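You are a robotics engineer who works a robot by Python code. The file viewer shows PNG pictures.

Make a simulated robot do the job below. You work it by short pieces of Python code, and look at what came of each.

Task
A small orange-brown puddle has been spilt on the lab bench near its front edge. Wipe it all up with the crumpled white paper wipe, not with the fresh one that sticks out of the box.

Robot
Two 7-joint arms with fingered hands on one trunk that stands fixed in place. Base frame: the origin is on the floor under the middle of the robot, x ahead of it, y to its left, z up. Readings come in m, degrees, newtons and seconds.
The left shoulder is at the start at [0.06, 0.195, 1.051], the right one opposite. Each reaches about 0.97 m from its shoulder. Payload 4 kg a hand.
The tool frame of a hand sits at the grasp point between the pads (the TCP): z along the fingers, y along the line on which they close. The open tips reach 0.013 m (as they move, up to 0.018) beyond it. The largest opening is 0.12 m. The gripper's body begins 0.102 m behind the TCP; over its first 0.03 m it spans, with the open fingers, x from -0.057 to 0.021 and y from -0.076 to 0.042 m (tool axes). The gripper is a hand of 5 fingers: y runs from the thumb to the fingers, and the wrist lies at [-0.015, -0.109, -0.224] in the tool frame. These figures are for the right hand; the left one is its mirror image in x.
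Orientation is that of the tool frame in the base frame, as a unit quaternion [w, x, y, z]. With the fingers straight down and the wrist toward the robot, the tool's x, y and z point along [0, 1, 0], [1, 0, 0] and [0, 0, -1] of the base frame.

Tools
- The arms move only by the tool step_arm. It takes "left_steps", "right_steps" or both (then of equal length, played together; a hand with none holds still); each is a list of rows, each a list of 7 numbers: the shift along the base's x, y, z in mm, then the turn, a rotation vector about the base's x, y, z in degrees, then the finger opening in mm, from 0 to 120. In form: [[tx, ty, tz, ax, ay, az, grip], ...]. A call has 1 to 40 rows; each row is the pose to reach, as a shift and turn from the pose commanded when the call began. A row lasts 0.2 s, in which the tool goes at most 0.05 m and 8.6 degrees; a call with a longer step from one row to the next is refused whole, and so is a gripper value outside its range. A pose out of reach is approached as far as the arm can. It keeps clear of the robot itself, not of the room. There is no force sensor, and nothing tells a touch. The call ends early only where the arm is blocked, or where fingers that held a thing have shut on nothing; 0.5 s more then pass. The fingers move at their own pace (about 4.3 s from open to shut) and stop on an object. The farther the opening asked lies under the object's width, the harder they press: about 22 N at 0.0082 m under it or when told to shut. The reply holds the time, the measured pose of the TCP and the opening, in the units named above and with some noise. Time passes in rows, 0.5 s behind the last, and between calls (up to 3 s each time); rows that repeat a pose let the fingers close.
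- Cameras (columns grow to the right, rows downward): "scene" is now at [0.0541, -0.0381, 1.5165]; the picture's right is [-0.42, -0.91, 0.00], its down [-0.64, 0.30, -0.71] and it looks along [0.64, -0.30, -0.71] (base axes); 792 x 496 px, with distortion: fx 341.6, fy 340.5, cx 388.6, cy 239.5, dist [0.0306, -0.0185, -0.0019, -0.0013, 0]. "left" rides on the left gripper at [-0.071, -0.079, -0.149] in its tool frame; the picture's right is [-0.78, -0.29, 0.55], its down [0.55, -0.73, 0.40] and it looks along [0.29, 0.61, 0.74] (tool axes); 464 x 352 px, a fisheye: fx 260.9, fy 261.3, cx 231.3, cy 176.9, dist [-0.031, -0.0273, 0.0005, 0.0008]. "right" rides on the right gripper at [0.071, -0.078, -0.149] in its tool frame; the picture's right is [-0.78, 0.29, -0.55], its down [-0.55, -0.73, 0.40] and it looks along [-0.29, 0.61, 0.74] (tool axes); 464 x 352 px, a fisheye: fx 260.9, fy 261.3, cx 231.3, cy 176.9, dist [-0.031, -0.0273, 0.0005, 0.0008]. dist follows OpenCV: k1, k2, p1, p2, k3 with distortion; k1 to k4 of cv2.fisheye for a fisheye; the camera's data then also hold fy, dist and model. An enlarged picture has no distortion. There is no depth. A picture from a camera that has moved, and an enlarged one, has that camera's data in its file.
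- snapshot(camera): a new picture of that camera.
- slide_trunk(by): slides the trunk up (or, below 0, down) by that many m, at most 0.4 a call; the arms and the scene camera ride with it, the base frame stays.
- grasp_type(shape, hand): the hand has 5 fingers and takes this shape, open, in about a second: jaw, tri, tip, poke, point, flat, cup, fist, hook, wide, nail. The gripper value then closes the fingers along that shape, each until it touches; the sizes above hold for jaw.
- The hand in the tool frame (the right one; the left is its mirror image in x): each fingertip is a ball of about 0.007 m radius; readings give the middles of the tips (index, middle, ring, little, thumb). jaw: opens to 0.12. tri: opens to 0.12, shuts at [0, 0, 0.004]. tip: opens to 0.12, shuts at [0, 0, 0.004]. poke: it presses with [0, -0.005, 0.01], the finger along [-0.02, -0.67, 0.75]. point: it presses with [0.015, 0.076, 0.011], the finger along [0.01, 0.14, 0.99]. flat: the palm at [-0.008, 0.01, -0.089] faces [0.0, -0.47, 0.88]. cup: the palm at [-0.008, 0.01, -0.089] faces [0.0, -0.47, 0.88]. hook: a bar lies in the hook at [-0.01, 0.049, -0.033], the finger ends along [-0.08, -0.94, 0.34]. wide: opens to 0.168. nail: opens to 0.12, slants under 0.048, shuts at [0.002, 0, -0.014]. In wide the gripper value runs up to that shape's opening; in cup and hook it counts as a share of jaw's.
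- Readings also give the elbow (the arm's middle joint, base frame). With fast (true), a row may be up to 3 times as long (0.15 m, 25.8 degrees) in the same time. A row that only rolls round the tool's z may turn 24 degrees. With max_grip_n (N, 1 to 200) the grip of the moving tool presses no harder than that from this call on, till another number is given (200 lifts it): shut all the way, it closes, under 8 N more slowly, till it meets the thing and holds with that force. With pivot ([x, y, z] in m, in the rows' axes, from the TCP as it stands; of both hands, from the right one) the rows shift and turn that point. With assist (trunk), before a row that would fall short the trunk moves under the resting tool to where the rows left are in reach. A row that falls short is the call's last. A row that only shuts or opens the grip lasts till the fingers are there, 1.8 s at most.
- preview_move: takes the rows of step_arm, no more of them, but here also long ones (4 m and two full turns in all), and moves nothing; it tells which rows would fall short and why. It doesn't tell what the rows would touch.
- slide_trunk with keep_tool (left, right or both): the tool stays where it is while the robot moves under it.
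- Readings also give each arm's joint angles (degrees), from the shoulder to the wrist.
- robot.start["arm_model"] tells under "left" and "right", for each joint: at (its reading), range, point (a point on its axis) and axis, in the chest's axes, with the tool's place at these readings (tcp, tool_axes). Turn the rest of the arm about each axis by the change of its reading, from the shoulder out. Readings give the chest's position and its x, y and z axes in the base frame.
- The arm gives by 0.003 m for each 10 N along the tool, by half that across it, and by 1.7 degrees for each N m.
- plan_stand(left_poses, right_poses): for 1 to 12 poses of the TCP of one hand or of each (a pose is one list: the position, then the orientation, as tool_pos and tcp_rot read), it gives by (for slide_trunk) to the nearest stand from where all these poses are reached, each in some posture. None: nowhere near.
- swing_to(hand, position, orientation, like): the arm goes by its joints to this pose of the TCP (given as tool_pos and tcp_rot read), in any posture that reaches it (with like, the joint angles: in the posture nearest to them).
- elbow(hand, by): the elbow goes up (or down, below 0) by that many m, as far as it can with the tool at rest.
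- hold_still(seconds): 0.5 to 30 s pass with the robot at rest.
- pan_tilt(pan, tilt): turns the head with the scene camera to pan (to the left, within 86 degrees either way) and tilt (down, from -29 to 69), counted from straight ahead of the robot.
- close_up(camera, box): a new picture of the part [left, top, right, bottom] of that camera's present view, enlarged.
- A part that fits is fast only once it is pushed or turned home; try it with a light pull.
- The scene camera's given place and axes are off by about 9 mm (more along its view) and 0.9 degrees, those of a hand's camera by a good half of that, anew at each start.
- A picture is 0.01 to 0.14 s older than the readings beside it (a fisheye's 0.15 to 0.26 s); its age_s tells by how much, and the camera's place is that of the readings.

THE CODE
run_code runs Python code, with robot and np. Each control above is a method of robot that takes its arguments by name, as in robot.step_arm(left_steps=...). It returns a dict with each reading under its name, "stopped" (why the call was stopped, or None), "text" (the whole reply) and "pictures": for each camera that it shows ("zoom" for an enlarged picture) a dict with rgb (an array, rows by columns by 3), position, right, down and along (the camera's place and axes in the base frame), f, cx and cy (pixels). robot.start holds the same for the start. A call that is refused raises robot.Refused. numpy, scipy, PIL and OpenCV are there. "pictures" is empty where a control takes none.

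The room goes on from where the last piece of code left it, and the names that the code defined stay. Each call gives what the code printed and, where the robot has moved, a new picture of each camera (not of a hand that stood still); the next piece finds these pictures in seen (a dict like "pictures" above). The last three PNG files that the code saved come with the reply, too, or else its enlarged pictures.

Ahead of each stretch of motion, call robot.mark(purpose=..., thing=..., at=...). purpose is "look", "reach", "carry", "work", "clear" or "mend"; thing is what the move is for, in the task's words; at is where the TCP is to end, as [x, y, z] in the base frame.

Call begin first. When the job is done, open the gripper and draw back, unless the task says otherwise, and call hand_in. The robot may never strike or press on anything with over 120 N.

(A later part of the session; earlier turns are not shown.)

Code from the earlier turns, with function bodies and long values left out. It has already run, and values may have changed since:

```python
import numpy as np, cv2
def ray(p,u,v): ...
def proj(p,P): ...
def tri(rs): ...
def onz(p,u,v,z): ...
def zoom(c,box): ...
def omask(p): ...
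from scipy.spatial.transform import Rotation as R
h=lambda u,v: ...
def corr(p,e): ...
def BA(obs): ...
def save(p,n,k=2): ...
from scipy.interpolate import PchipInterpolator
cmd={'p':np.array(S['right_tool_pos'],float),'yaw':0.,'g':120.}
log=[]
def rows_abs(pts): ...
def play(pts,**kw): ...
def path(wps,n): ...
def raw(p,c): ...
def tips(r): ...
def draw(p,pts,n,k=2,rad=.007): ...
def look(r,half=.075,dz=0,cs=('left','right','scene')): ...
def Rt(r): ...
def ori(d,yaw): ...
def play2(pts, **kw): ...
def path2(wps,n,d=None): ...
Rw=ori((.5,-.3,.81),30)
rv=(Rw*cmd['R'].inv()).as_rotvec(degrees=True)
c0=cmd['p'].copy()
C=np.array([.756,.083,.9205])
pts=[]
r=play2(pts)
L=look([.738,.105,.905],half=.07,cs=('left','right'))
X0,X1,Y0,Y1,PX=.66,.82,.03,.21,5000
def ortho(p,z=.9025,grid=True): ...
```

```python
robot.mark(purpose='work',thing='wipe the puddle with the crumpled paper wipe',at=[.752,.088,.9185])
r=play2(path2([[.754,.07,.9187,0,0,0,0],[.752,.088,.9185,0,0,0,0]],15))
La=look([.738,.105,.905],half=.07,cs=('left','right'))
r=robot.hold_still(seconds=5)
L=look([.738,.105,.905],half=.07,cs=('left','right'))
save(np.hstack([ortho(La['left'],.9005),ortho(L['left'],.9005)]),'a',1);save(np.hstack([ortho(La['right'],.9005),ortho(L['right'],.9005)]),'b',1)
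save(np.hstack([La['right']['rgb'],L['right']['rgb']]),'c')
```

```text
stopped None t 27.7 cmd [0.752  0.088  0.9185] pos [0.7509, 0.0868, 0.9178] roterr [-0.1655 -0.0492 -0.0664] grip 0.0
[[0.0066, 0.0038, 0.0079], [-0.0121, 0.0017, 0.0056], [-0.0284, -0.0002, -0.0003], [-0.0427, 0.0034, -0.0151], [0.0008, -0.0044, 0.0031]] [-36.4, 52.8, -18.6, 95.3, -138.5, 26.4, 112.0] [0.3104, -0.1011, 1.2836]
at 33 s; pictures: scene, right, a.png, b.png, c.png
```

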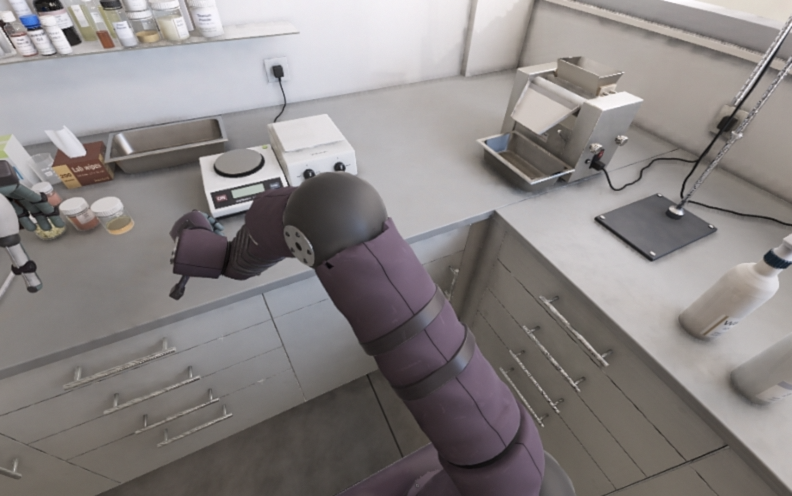

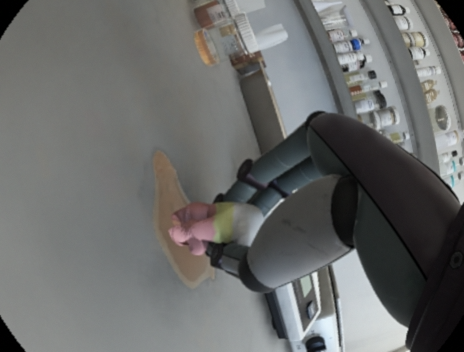

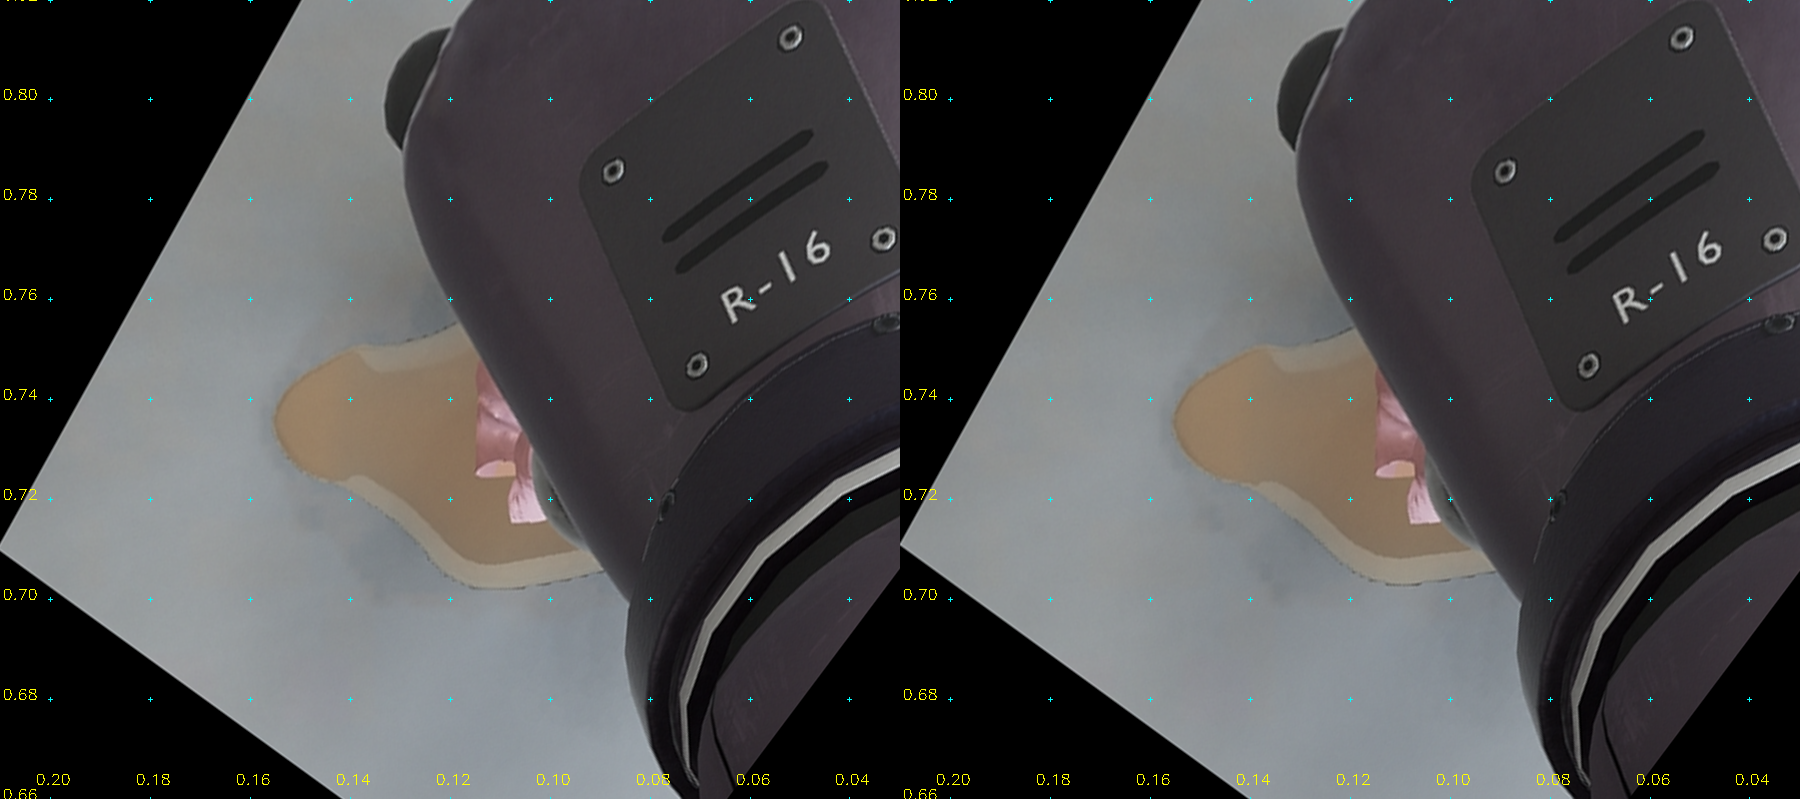

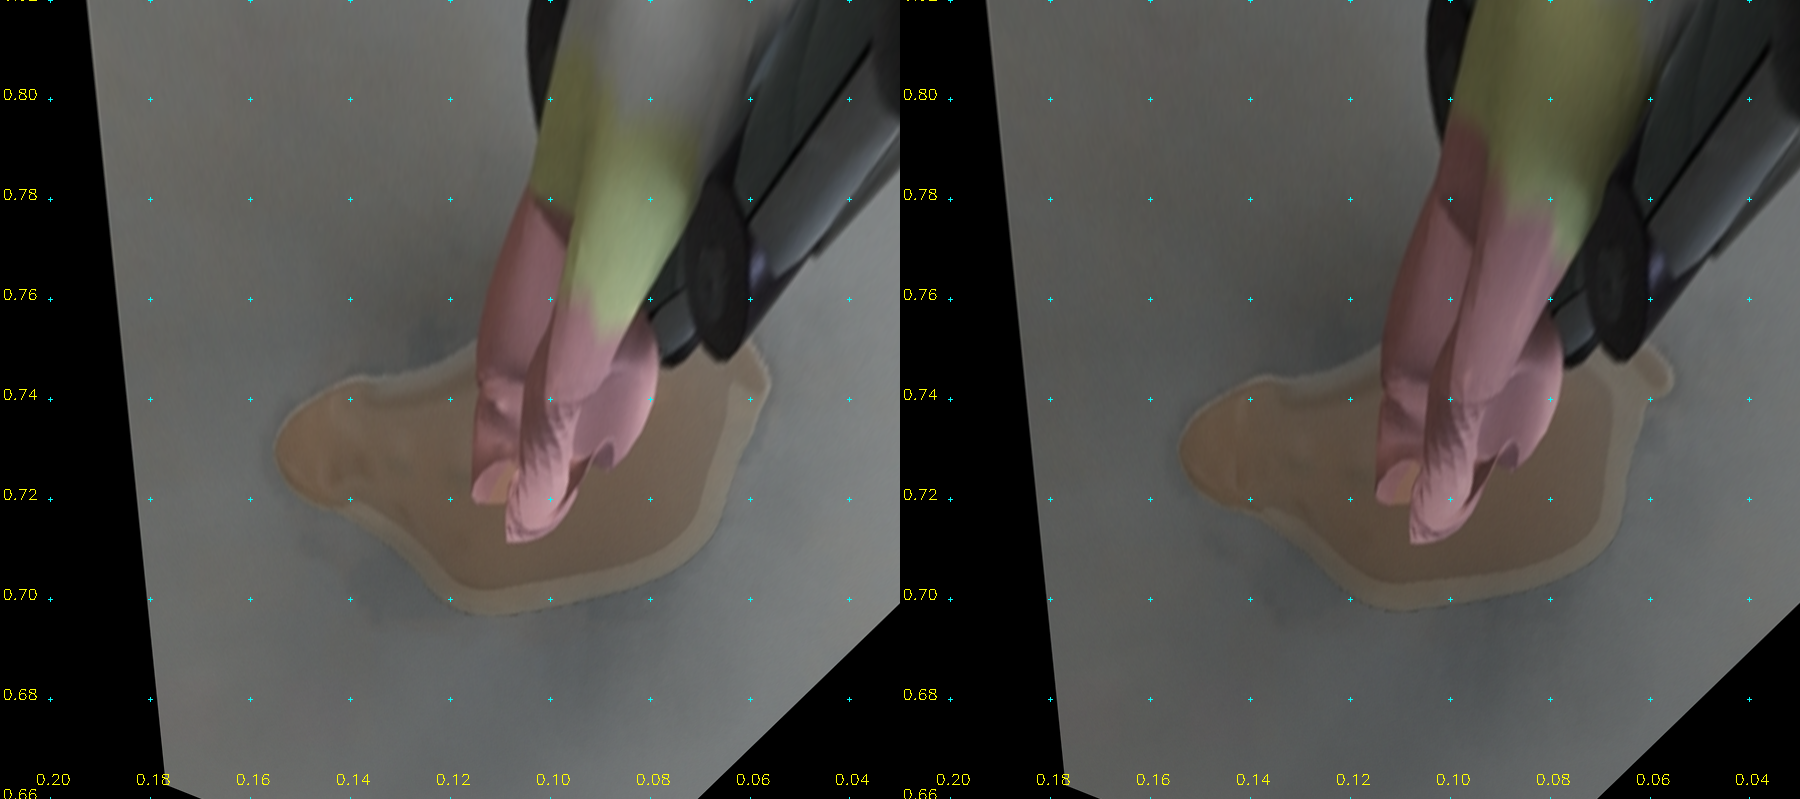

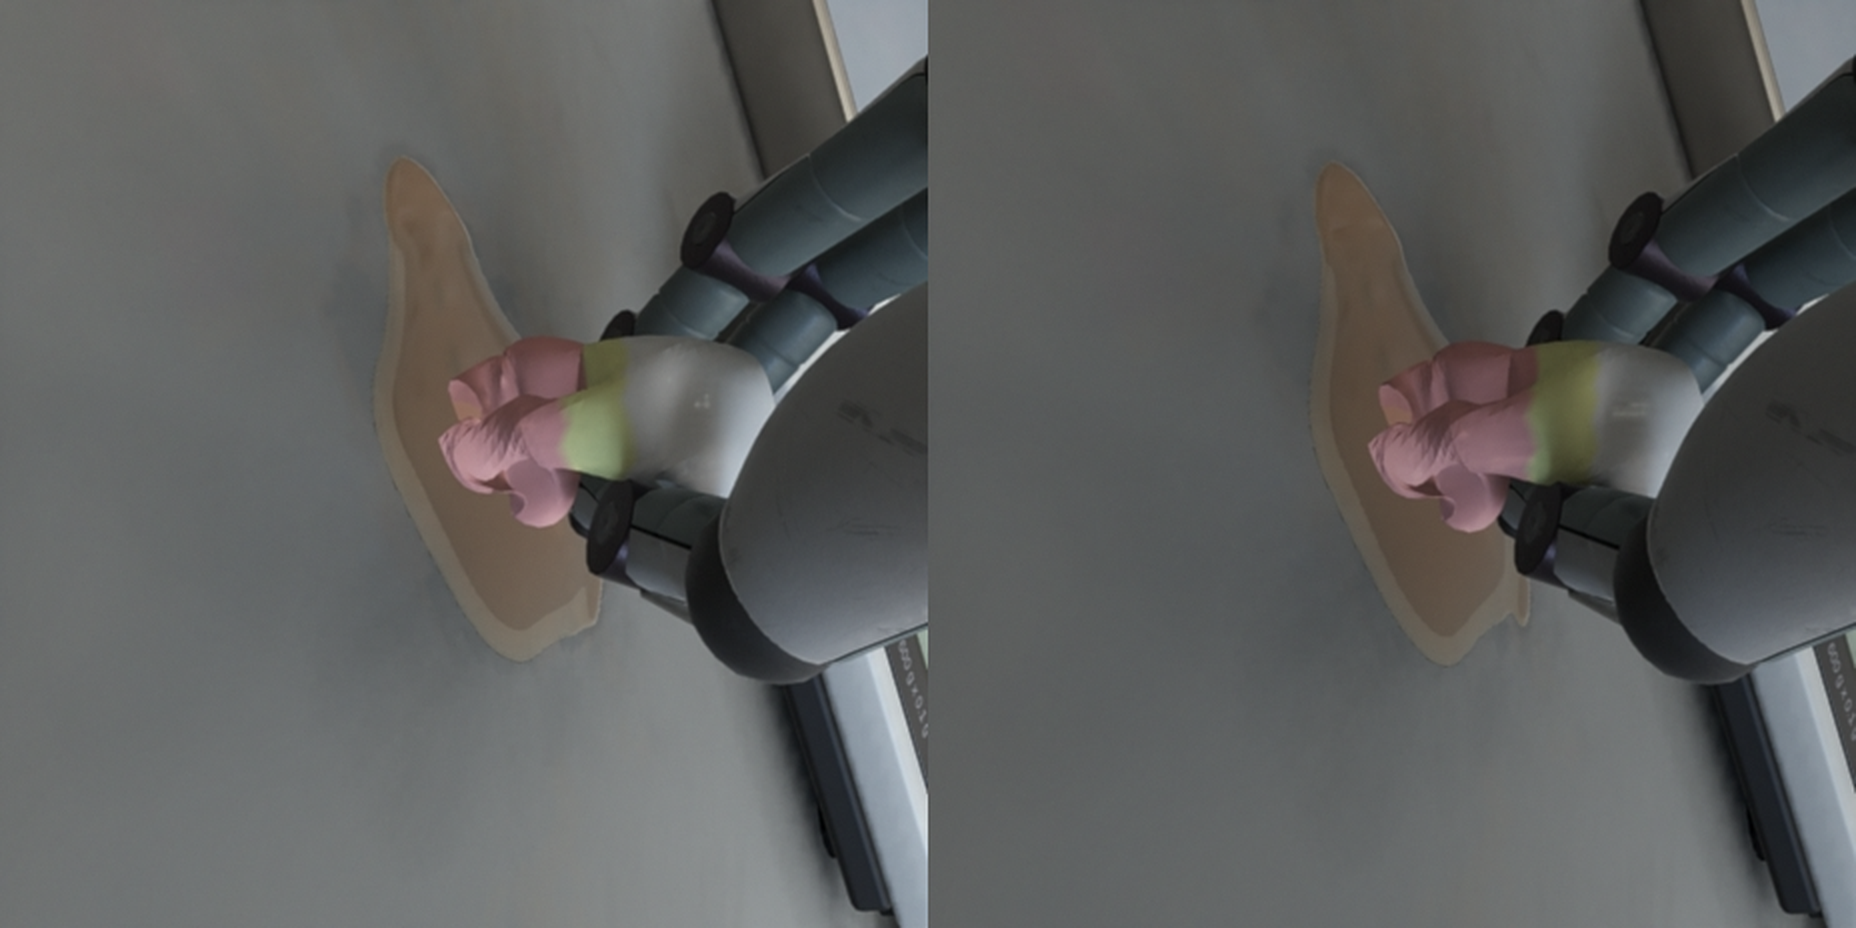

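```python
La=L
r=robot.hold_still(seconds=25)
L=look([.738,.105,.905],half=.07,cs=('left','right'))
def cmp(La,L):
    save(np.hstack([ortho(La['left'],.902),ortho(L['left'],.902)]),'a',1);save(np.hstack([ortho(La['right'],.90),ortho(L['right'],.90)]),'b',1)
    save(np.hstack([La['right']['rgb'],L['right']['rgb']]),'c')
cmp(La,L);print(r['right_tool_pos'],r['right_fingertips'])
```

```text
[0.751, 0.0869, 0.9177] [[0.0066, 0.0038, 0.0079], [-0.0121, 0.0017, 0.0056], [-0.0284, -0.0002, -0.0003], [-0.0427, 0.0034, -0.0151], [0.0008, -0.0044, 0.0031]]
at 58 s; pictures: scene, a.png, b.png, c.png
```

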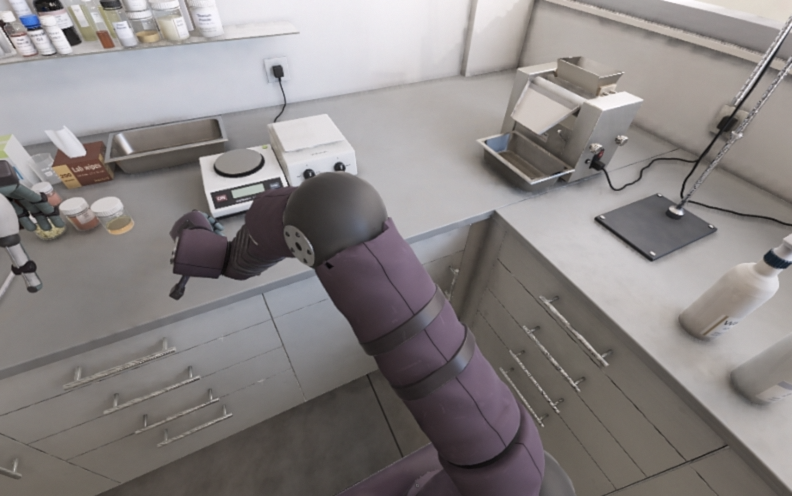

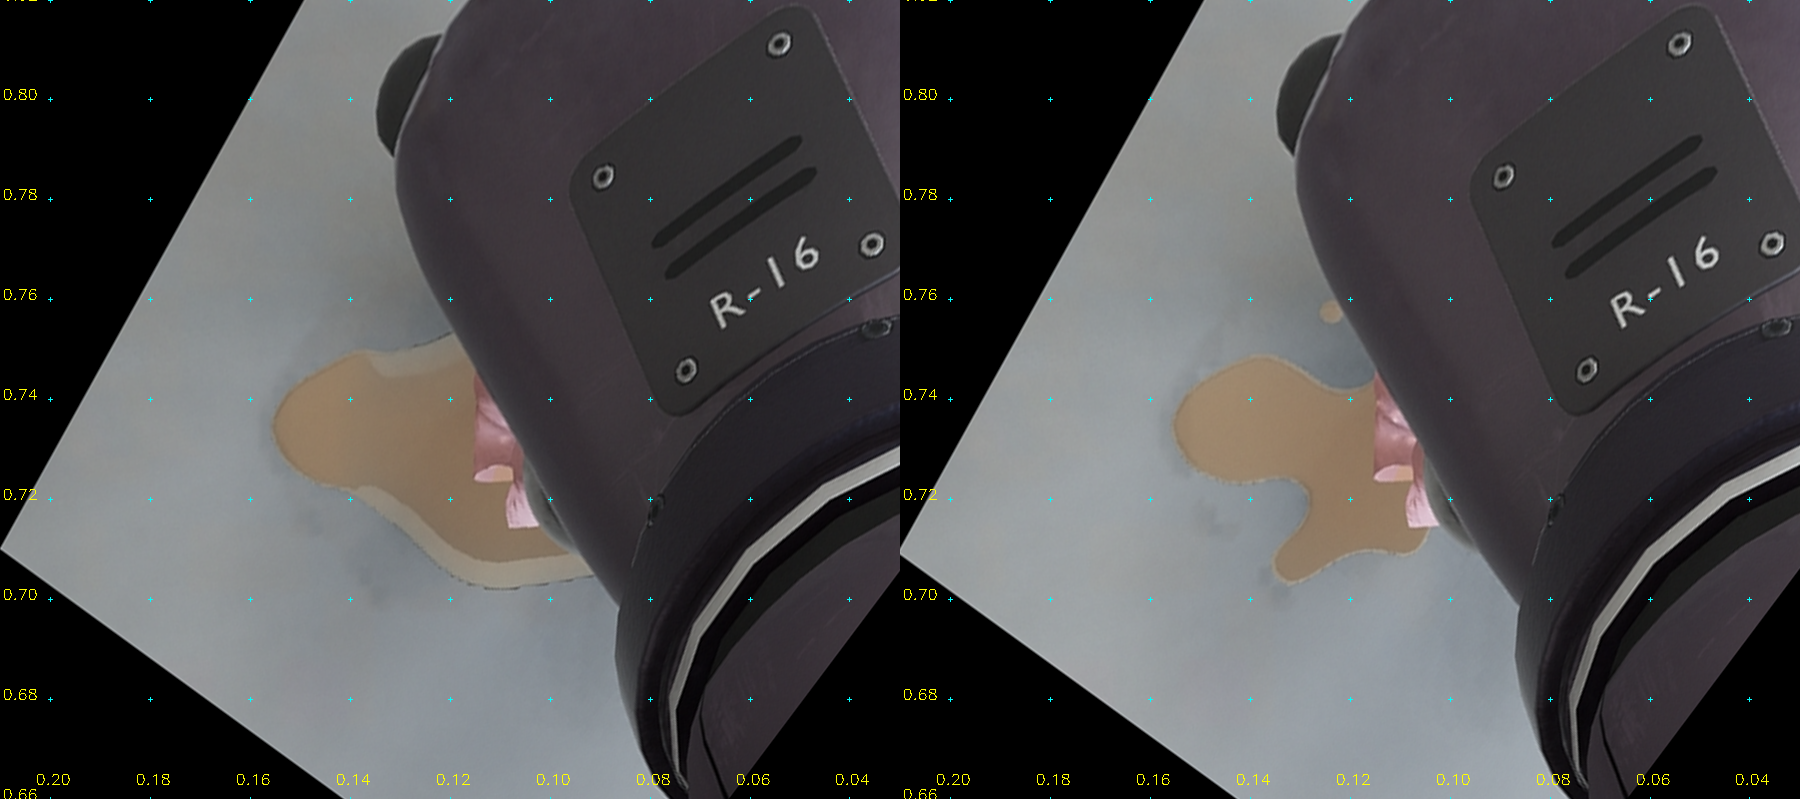

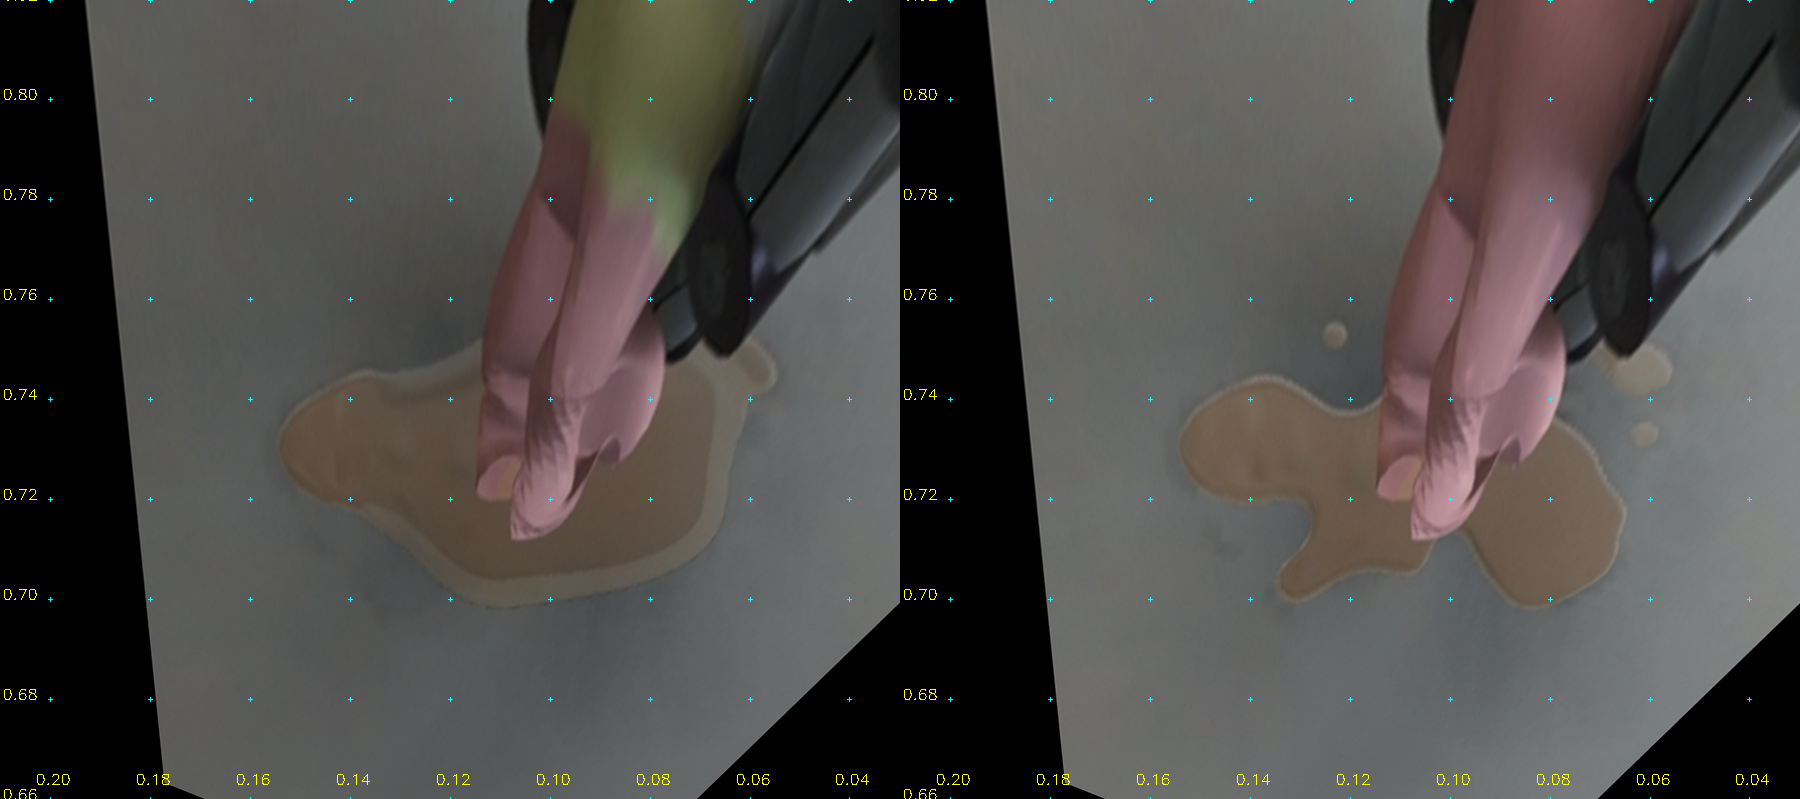

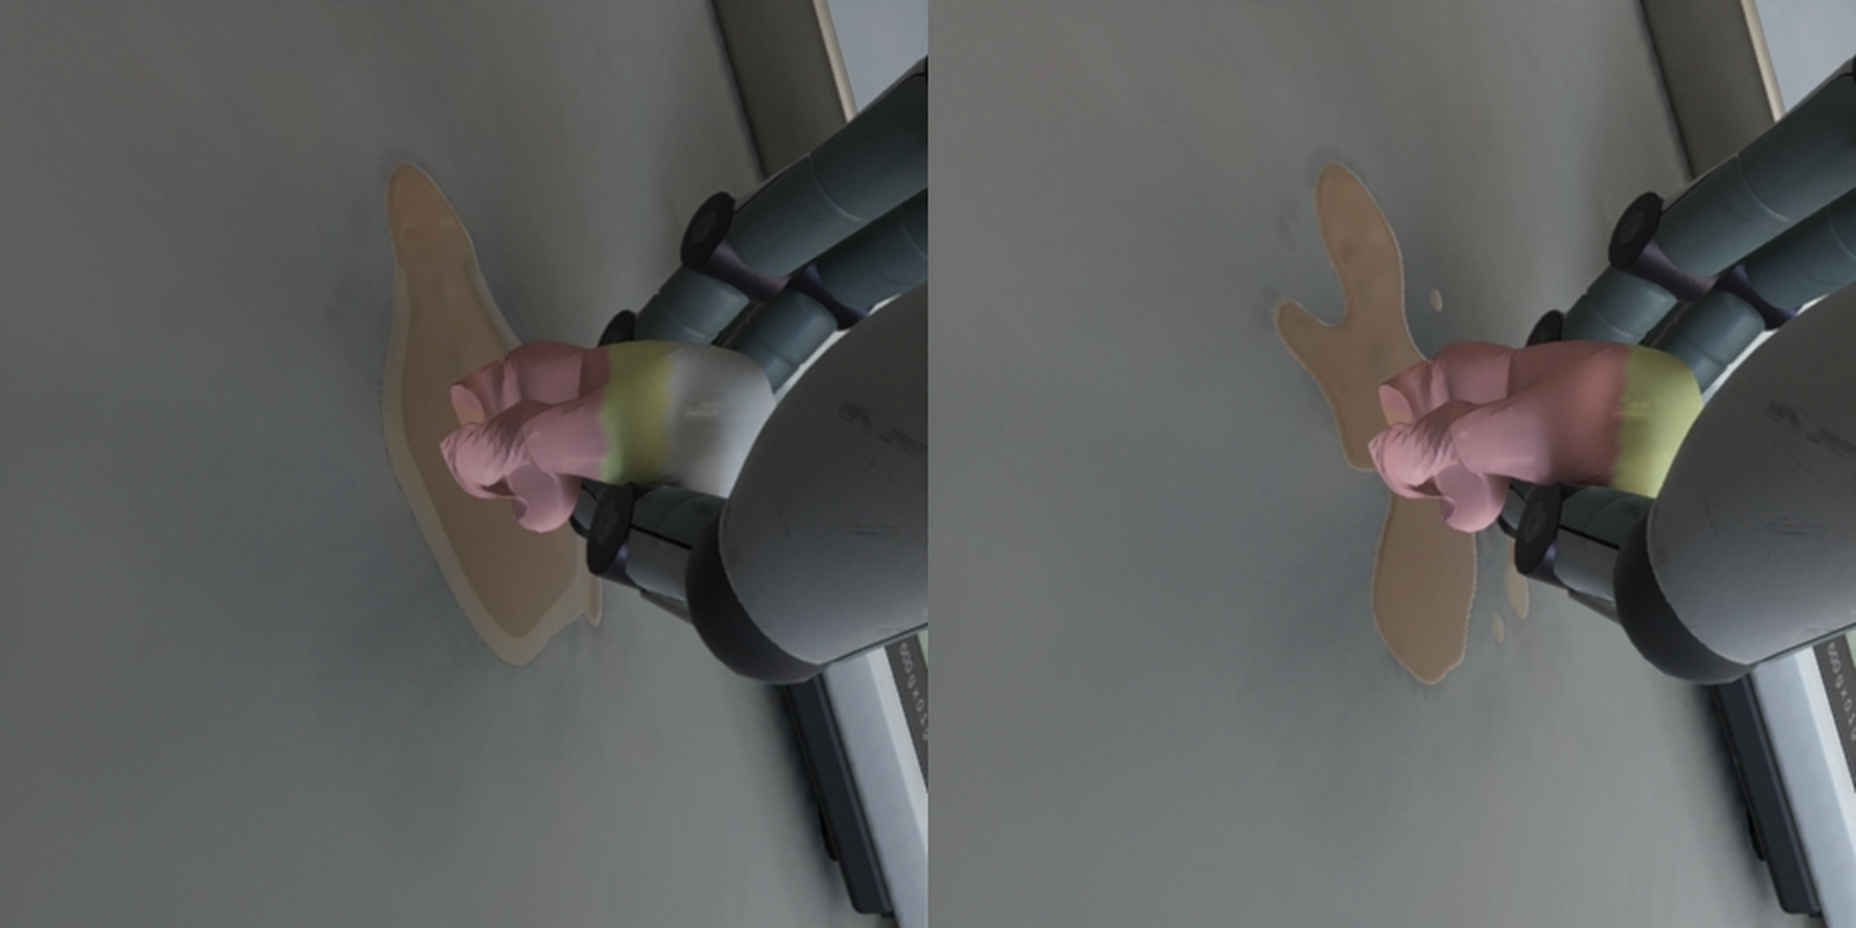

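```python
La=L
robot.mark(purpose='work',thing='wipe the puddle with the crumpled paper wipe',at=[.757,.135,.9185])
r=play2(path2([[.755,.11,.9185,0,0,0,0],[.757,.135,.9185,0,0,0,0]],25))
L=look([.738,.11,.905],half=.08,cs=('left','right'));cmp(La,L)
```

```text
stopped None t 62.8 cmd [0.757  0.135  0.9185] pos [0.7554, 0.134, 0.9181] roterr [-0.2199 -0.1436 -0.067 ] grip 0.0
[[0.0066, 0.0038, 0.0079], [-0.0121, 0.0017, 0.0056], [-0.0284, -0.0002, -0.0003], [-0.0427, 0.0034, -0.0151], [0.0008, -0.0044, 0.0031]] [-41.7, 58.1, -21.1, 89.4, -128.4, 24.9, 107.4] [0.3049, -0.0564, 1.2671]
at 63 s; pictures: scene, right, a.png, b.png, c.png
```

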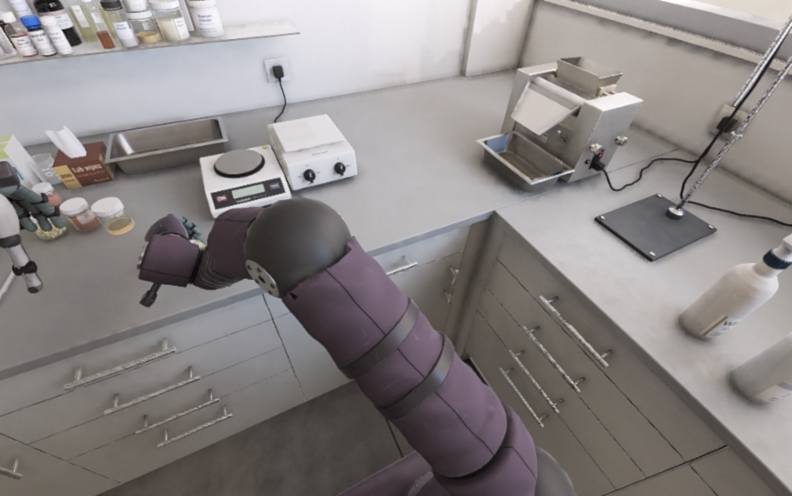

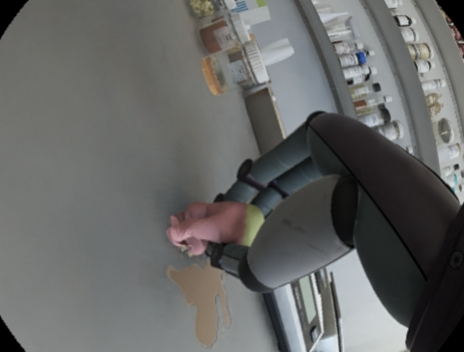

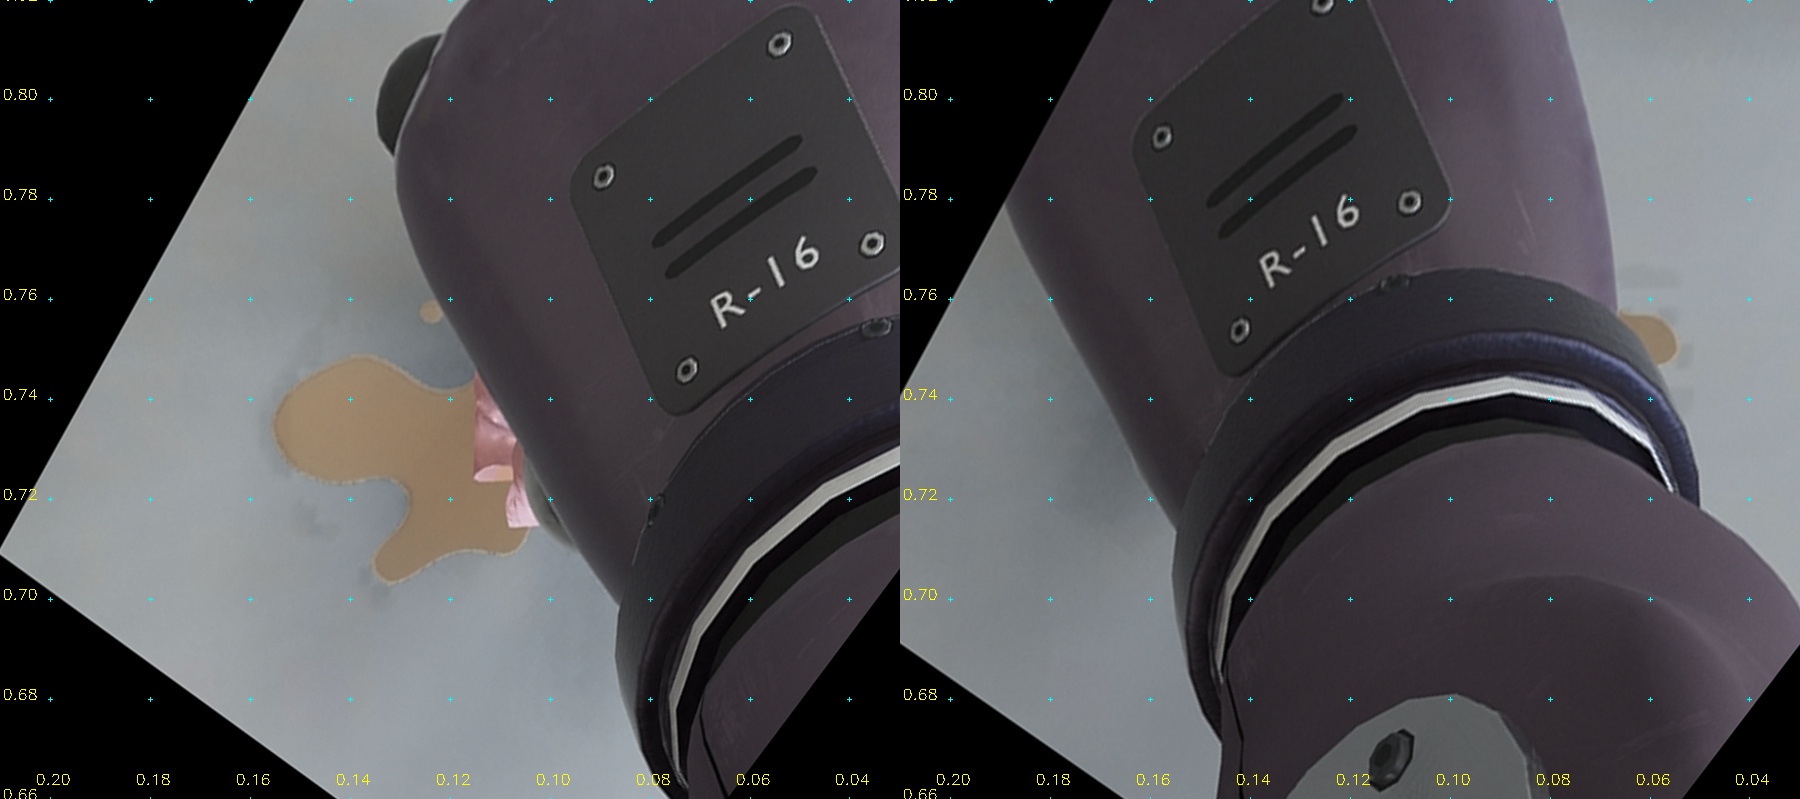

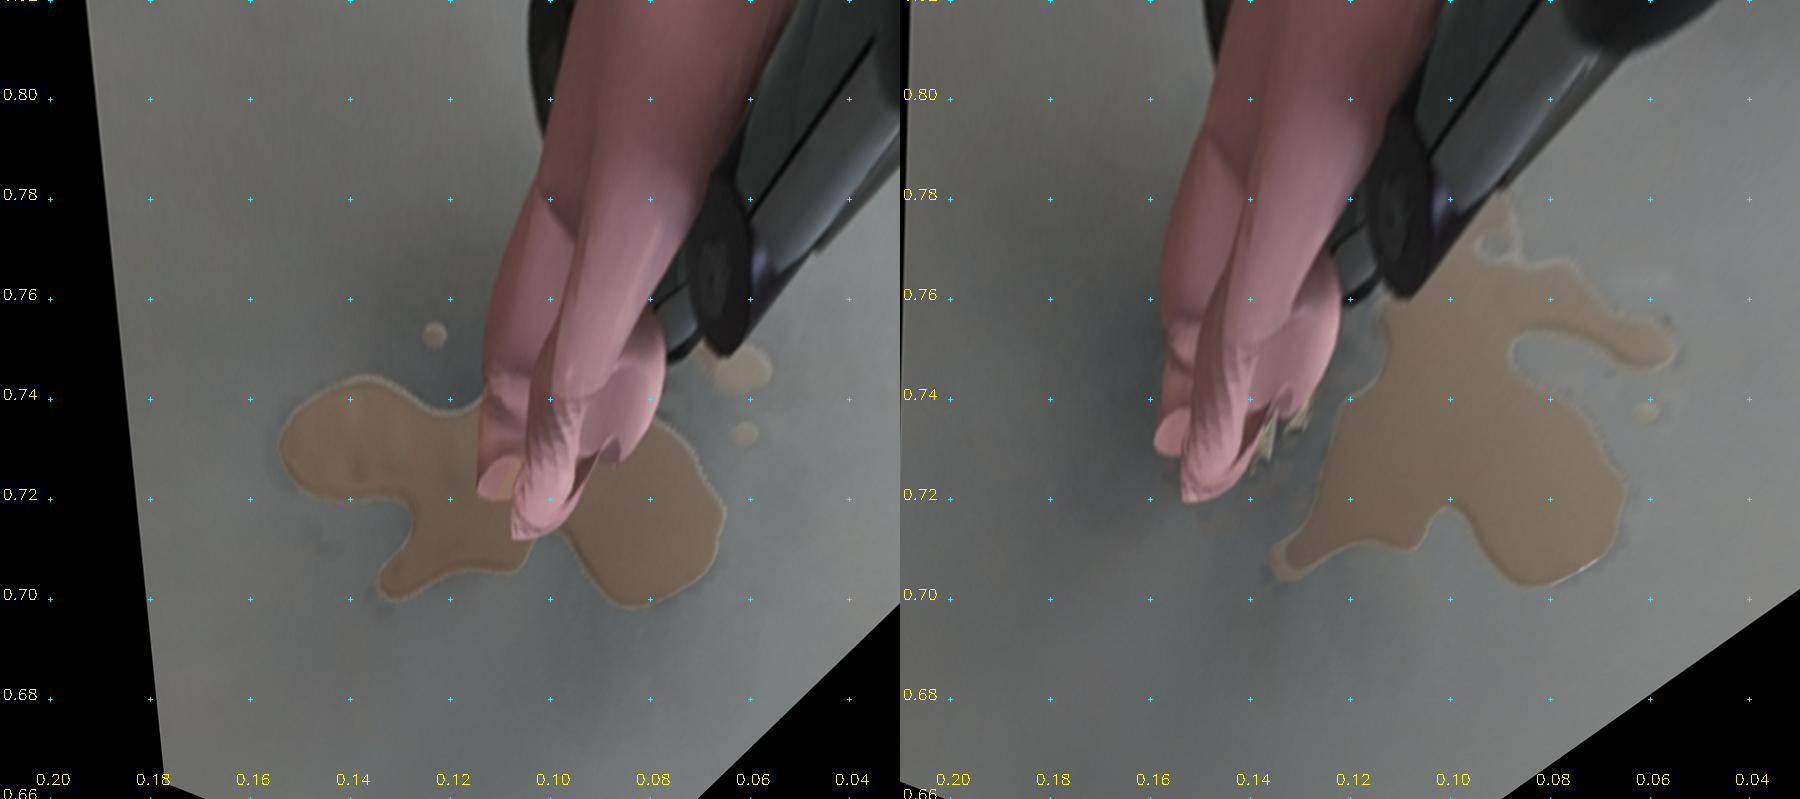

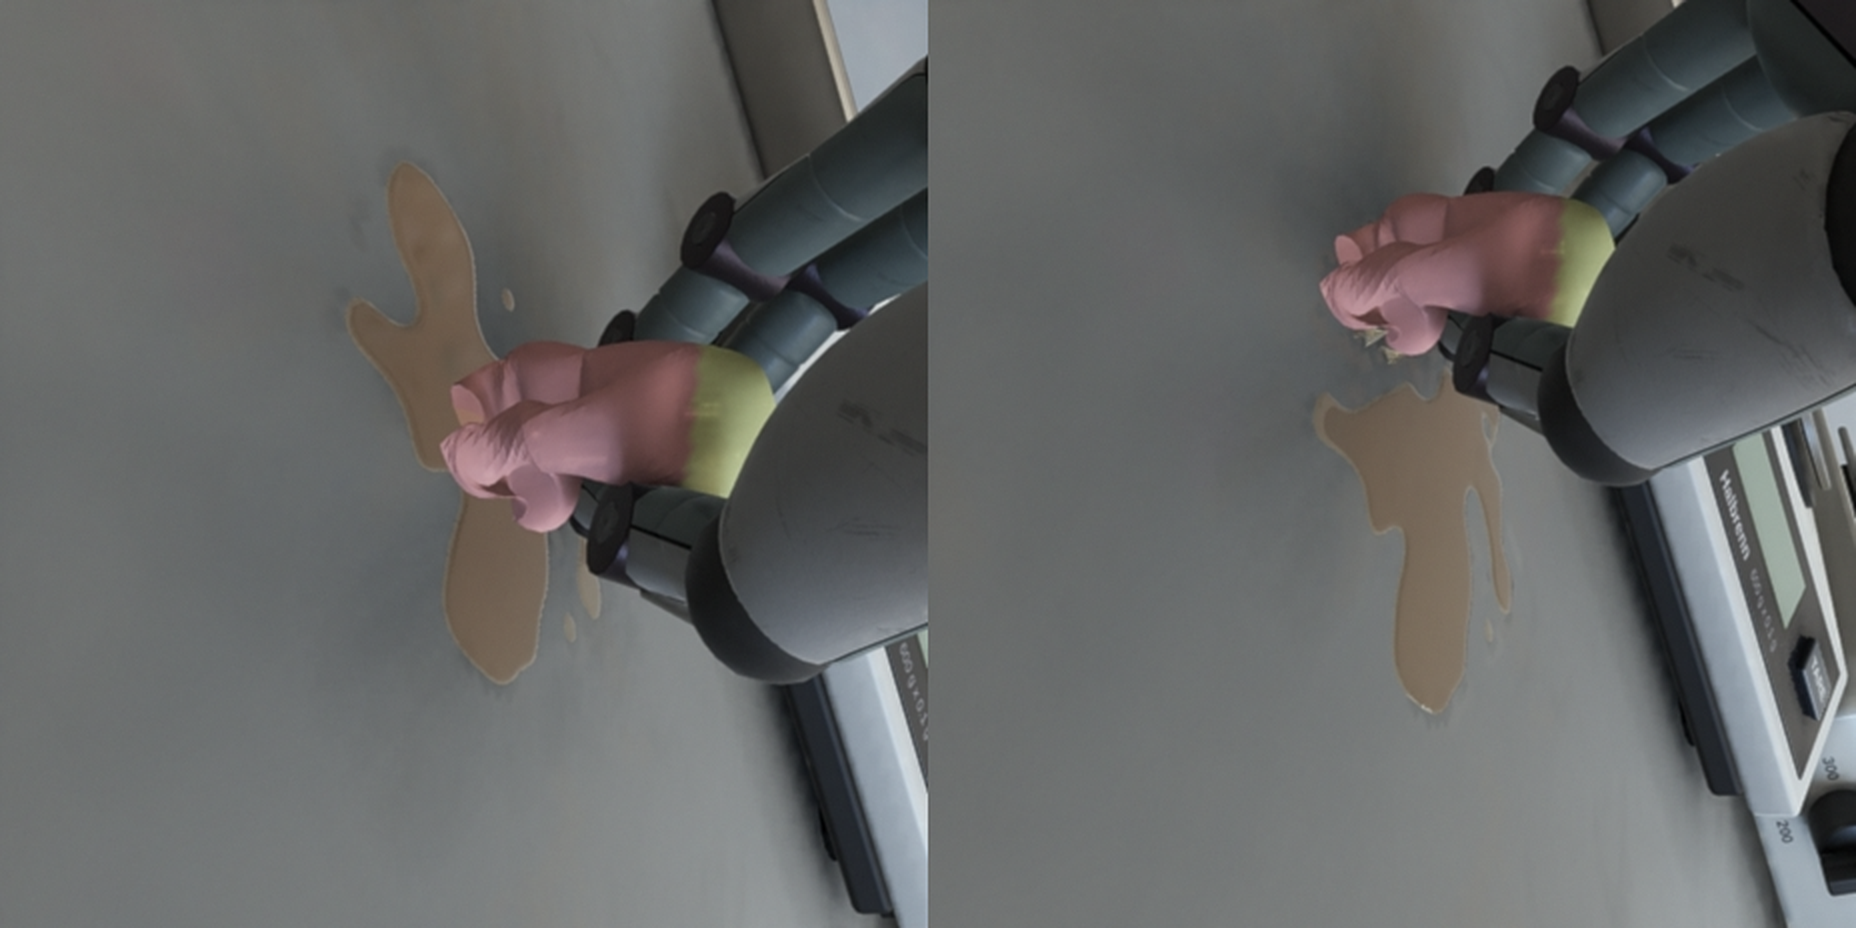

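```python
from scipy.interpolate import CubicSpline
def stroke(xy,z=.9185,v=.025):
    W=np.array([cmd['p']]+[[p[0],p[1],p[2] if len(p)>2 else z] for p in xy])
    d=np.r_[0,np.cumsum(np.linalg.norm(np.diff(W,axis=0),axis=1))]
    f=PchipInterpolator(d,W);u=np.linspace(0,d[-1],2000);Q=f(u);s=np.r_[0,np.cumsum(np.linalg.norm(np.diff(Q,axis=0),axis=1))]
    n=int(np.ceil(s[-1]/(v*.2)));w=np.ones(n);w[0]=w[-1]=.5
    Q=f(np.interp(np.cumsum(w)/w.sum()*s[-1],s,u))
    robot.mark(purpose='work',thing='wipe the puddle with the crumpled paper wipe',at=[float(x) for x in Q[-1]])
    for ch in np.array_split(Q,int(np.ceil(n/40))):
        r=play2([[*p,0,0,0,0] for p in ch])
        if r['stopped']: break
    return r
La=L
r=stroke([(.742,.134),(.732,.118),(.731,.07),(.736,.042),(.756,.032),(.775,.042),(.782,.06)],v=.021)
L=look([.738,.105,.905],half=.08,cs=('left','right'));cmp(La,L)
```

```text
stopped None t 67.5 cmd [0.7312 0.0648 0.9185] pos [0.7307, 0.0638, 0.9187] roterr [-0.1655 -0.0492 -0.0664] grip 0.0
[[0.0066, 0.0038, 0.0079], [-0.0121, 0.0017, 0.0056], [-0.0284, -0.0002, -0.0003], [-0.0427, 0.0034, -0.0151], [0.0008, -0.0044, 0.0031]] [-35.7, 48.6, -18.9, 101.8, -144.5, 28.2, 116.6] [0.2981, -0.1157, 1.2986]
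stopped None t 72.1 cmd [0.782  0.06   0.9185] pos [0.7812, 0.0597, 0.9189] roterr [-0.1655 -0.0492 -0.0664] grip 0.0
[[0.0066, 0.0038, 0.0079], [-0.0121, 0.0017, 0.0056], [-0.0284, -0.0002, -0.0003], [-0.0427, 0.0034, -0.0151], [0.0008, -0.0044, 0.0031]] [-33.0, 53.8, -19.9, 90.8, -142.6, 22.3, 113.9] [0.3213, -0.111, 1.2767]
at 72 s; pictures: scene, right, a.png, b.png, c.png
```

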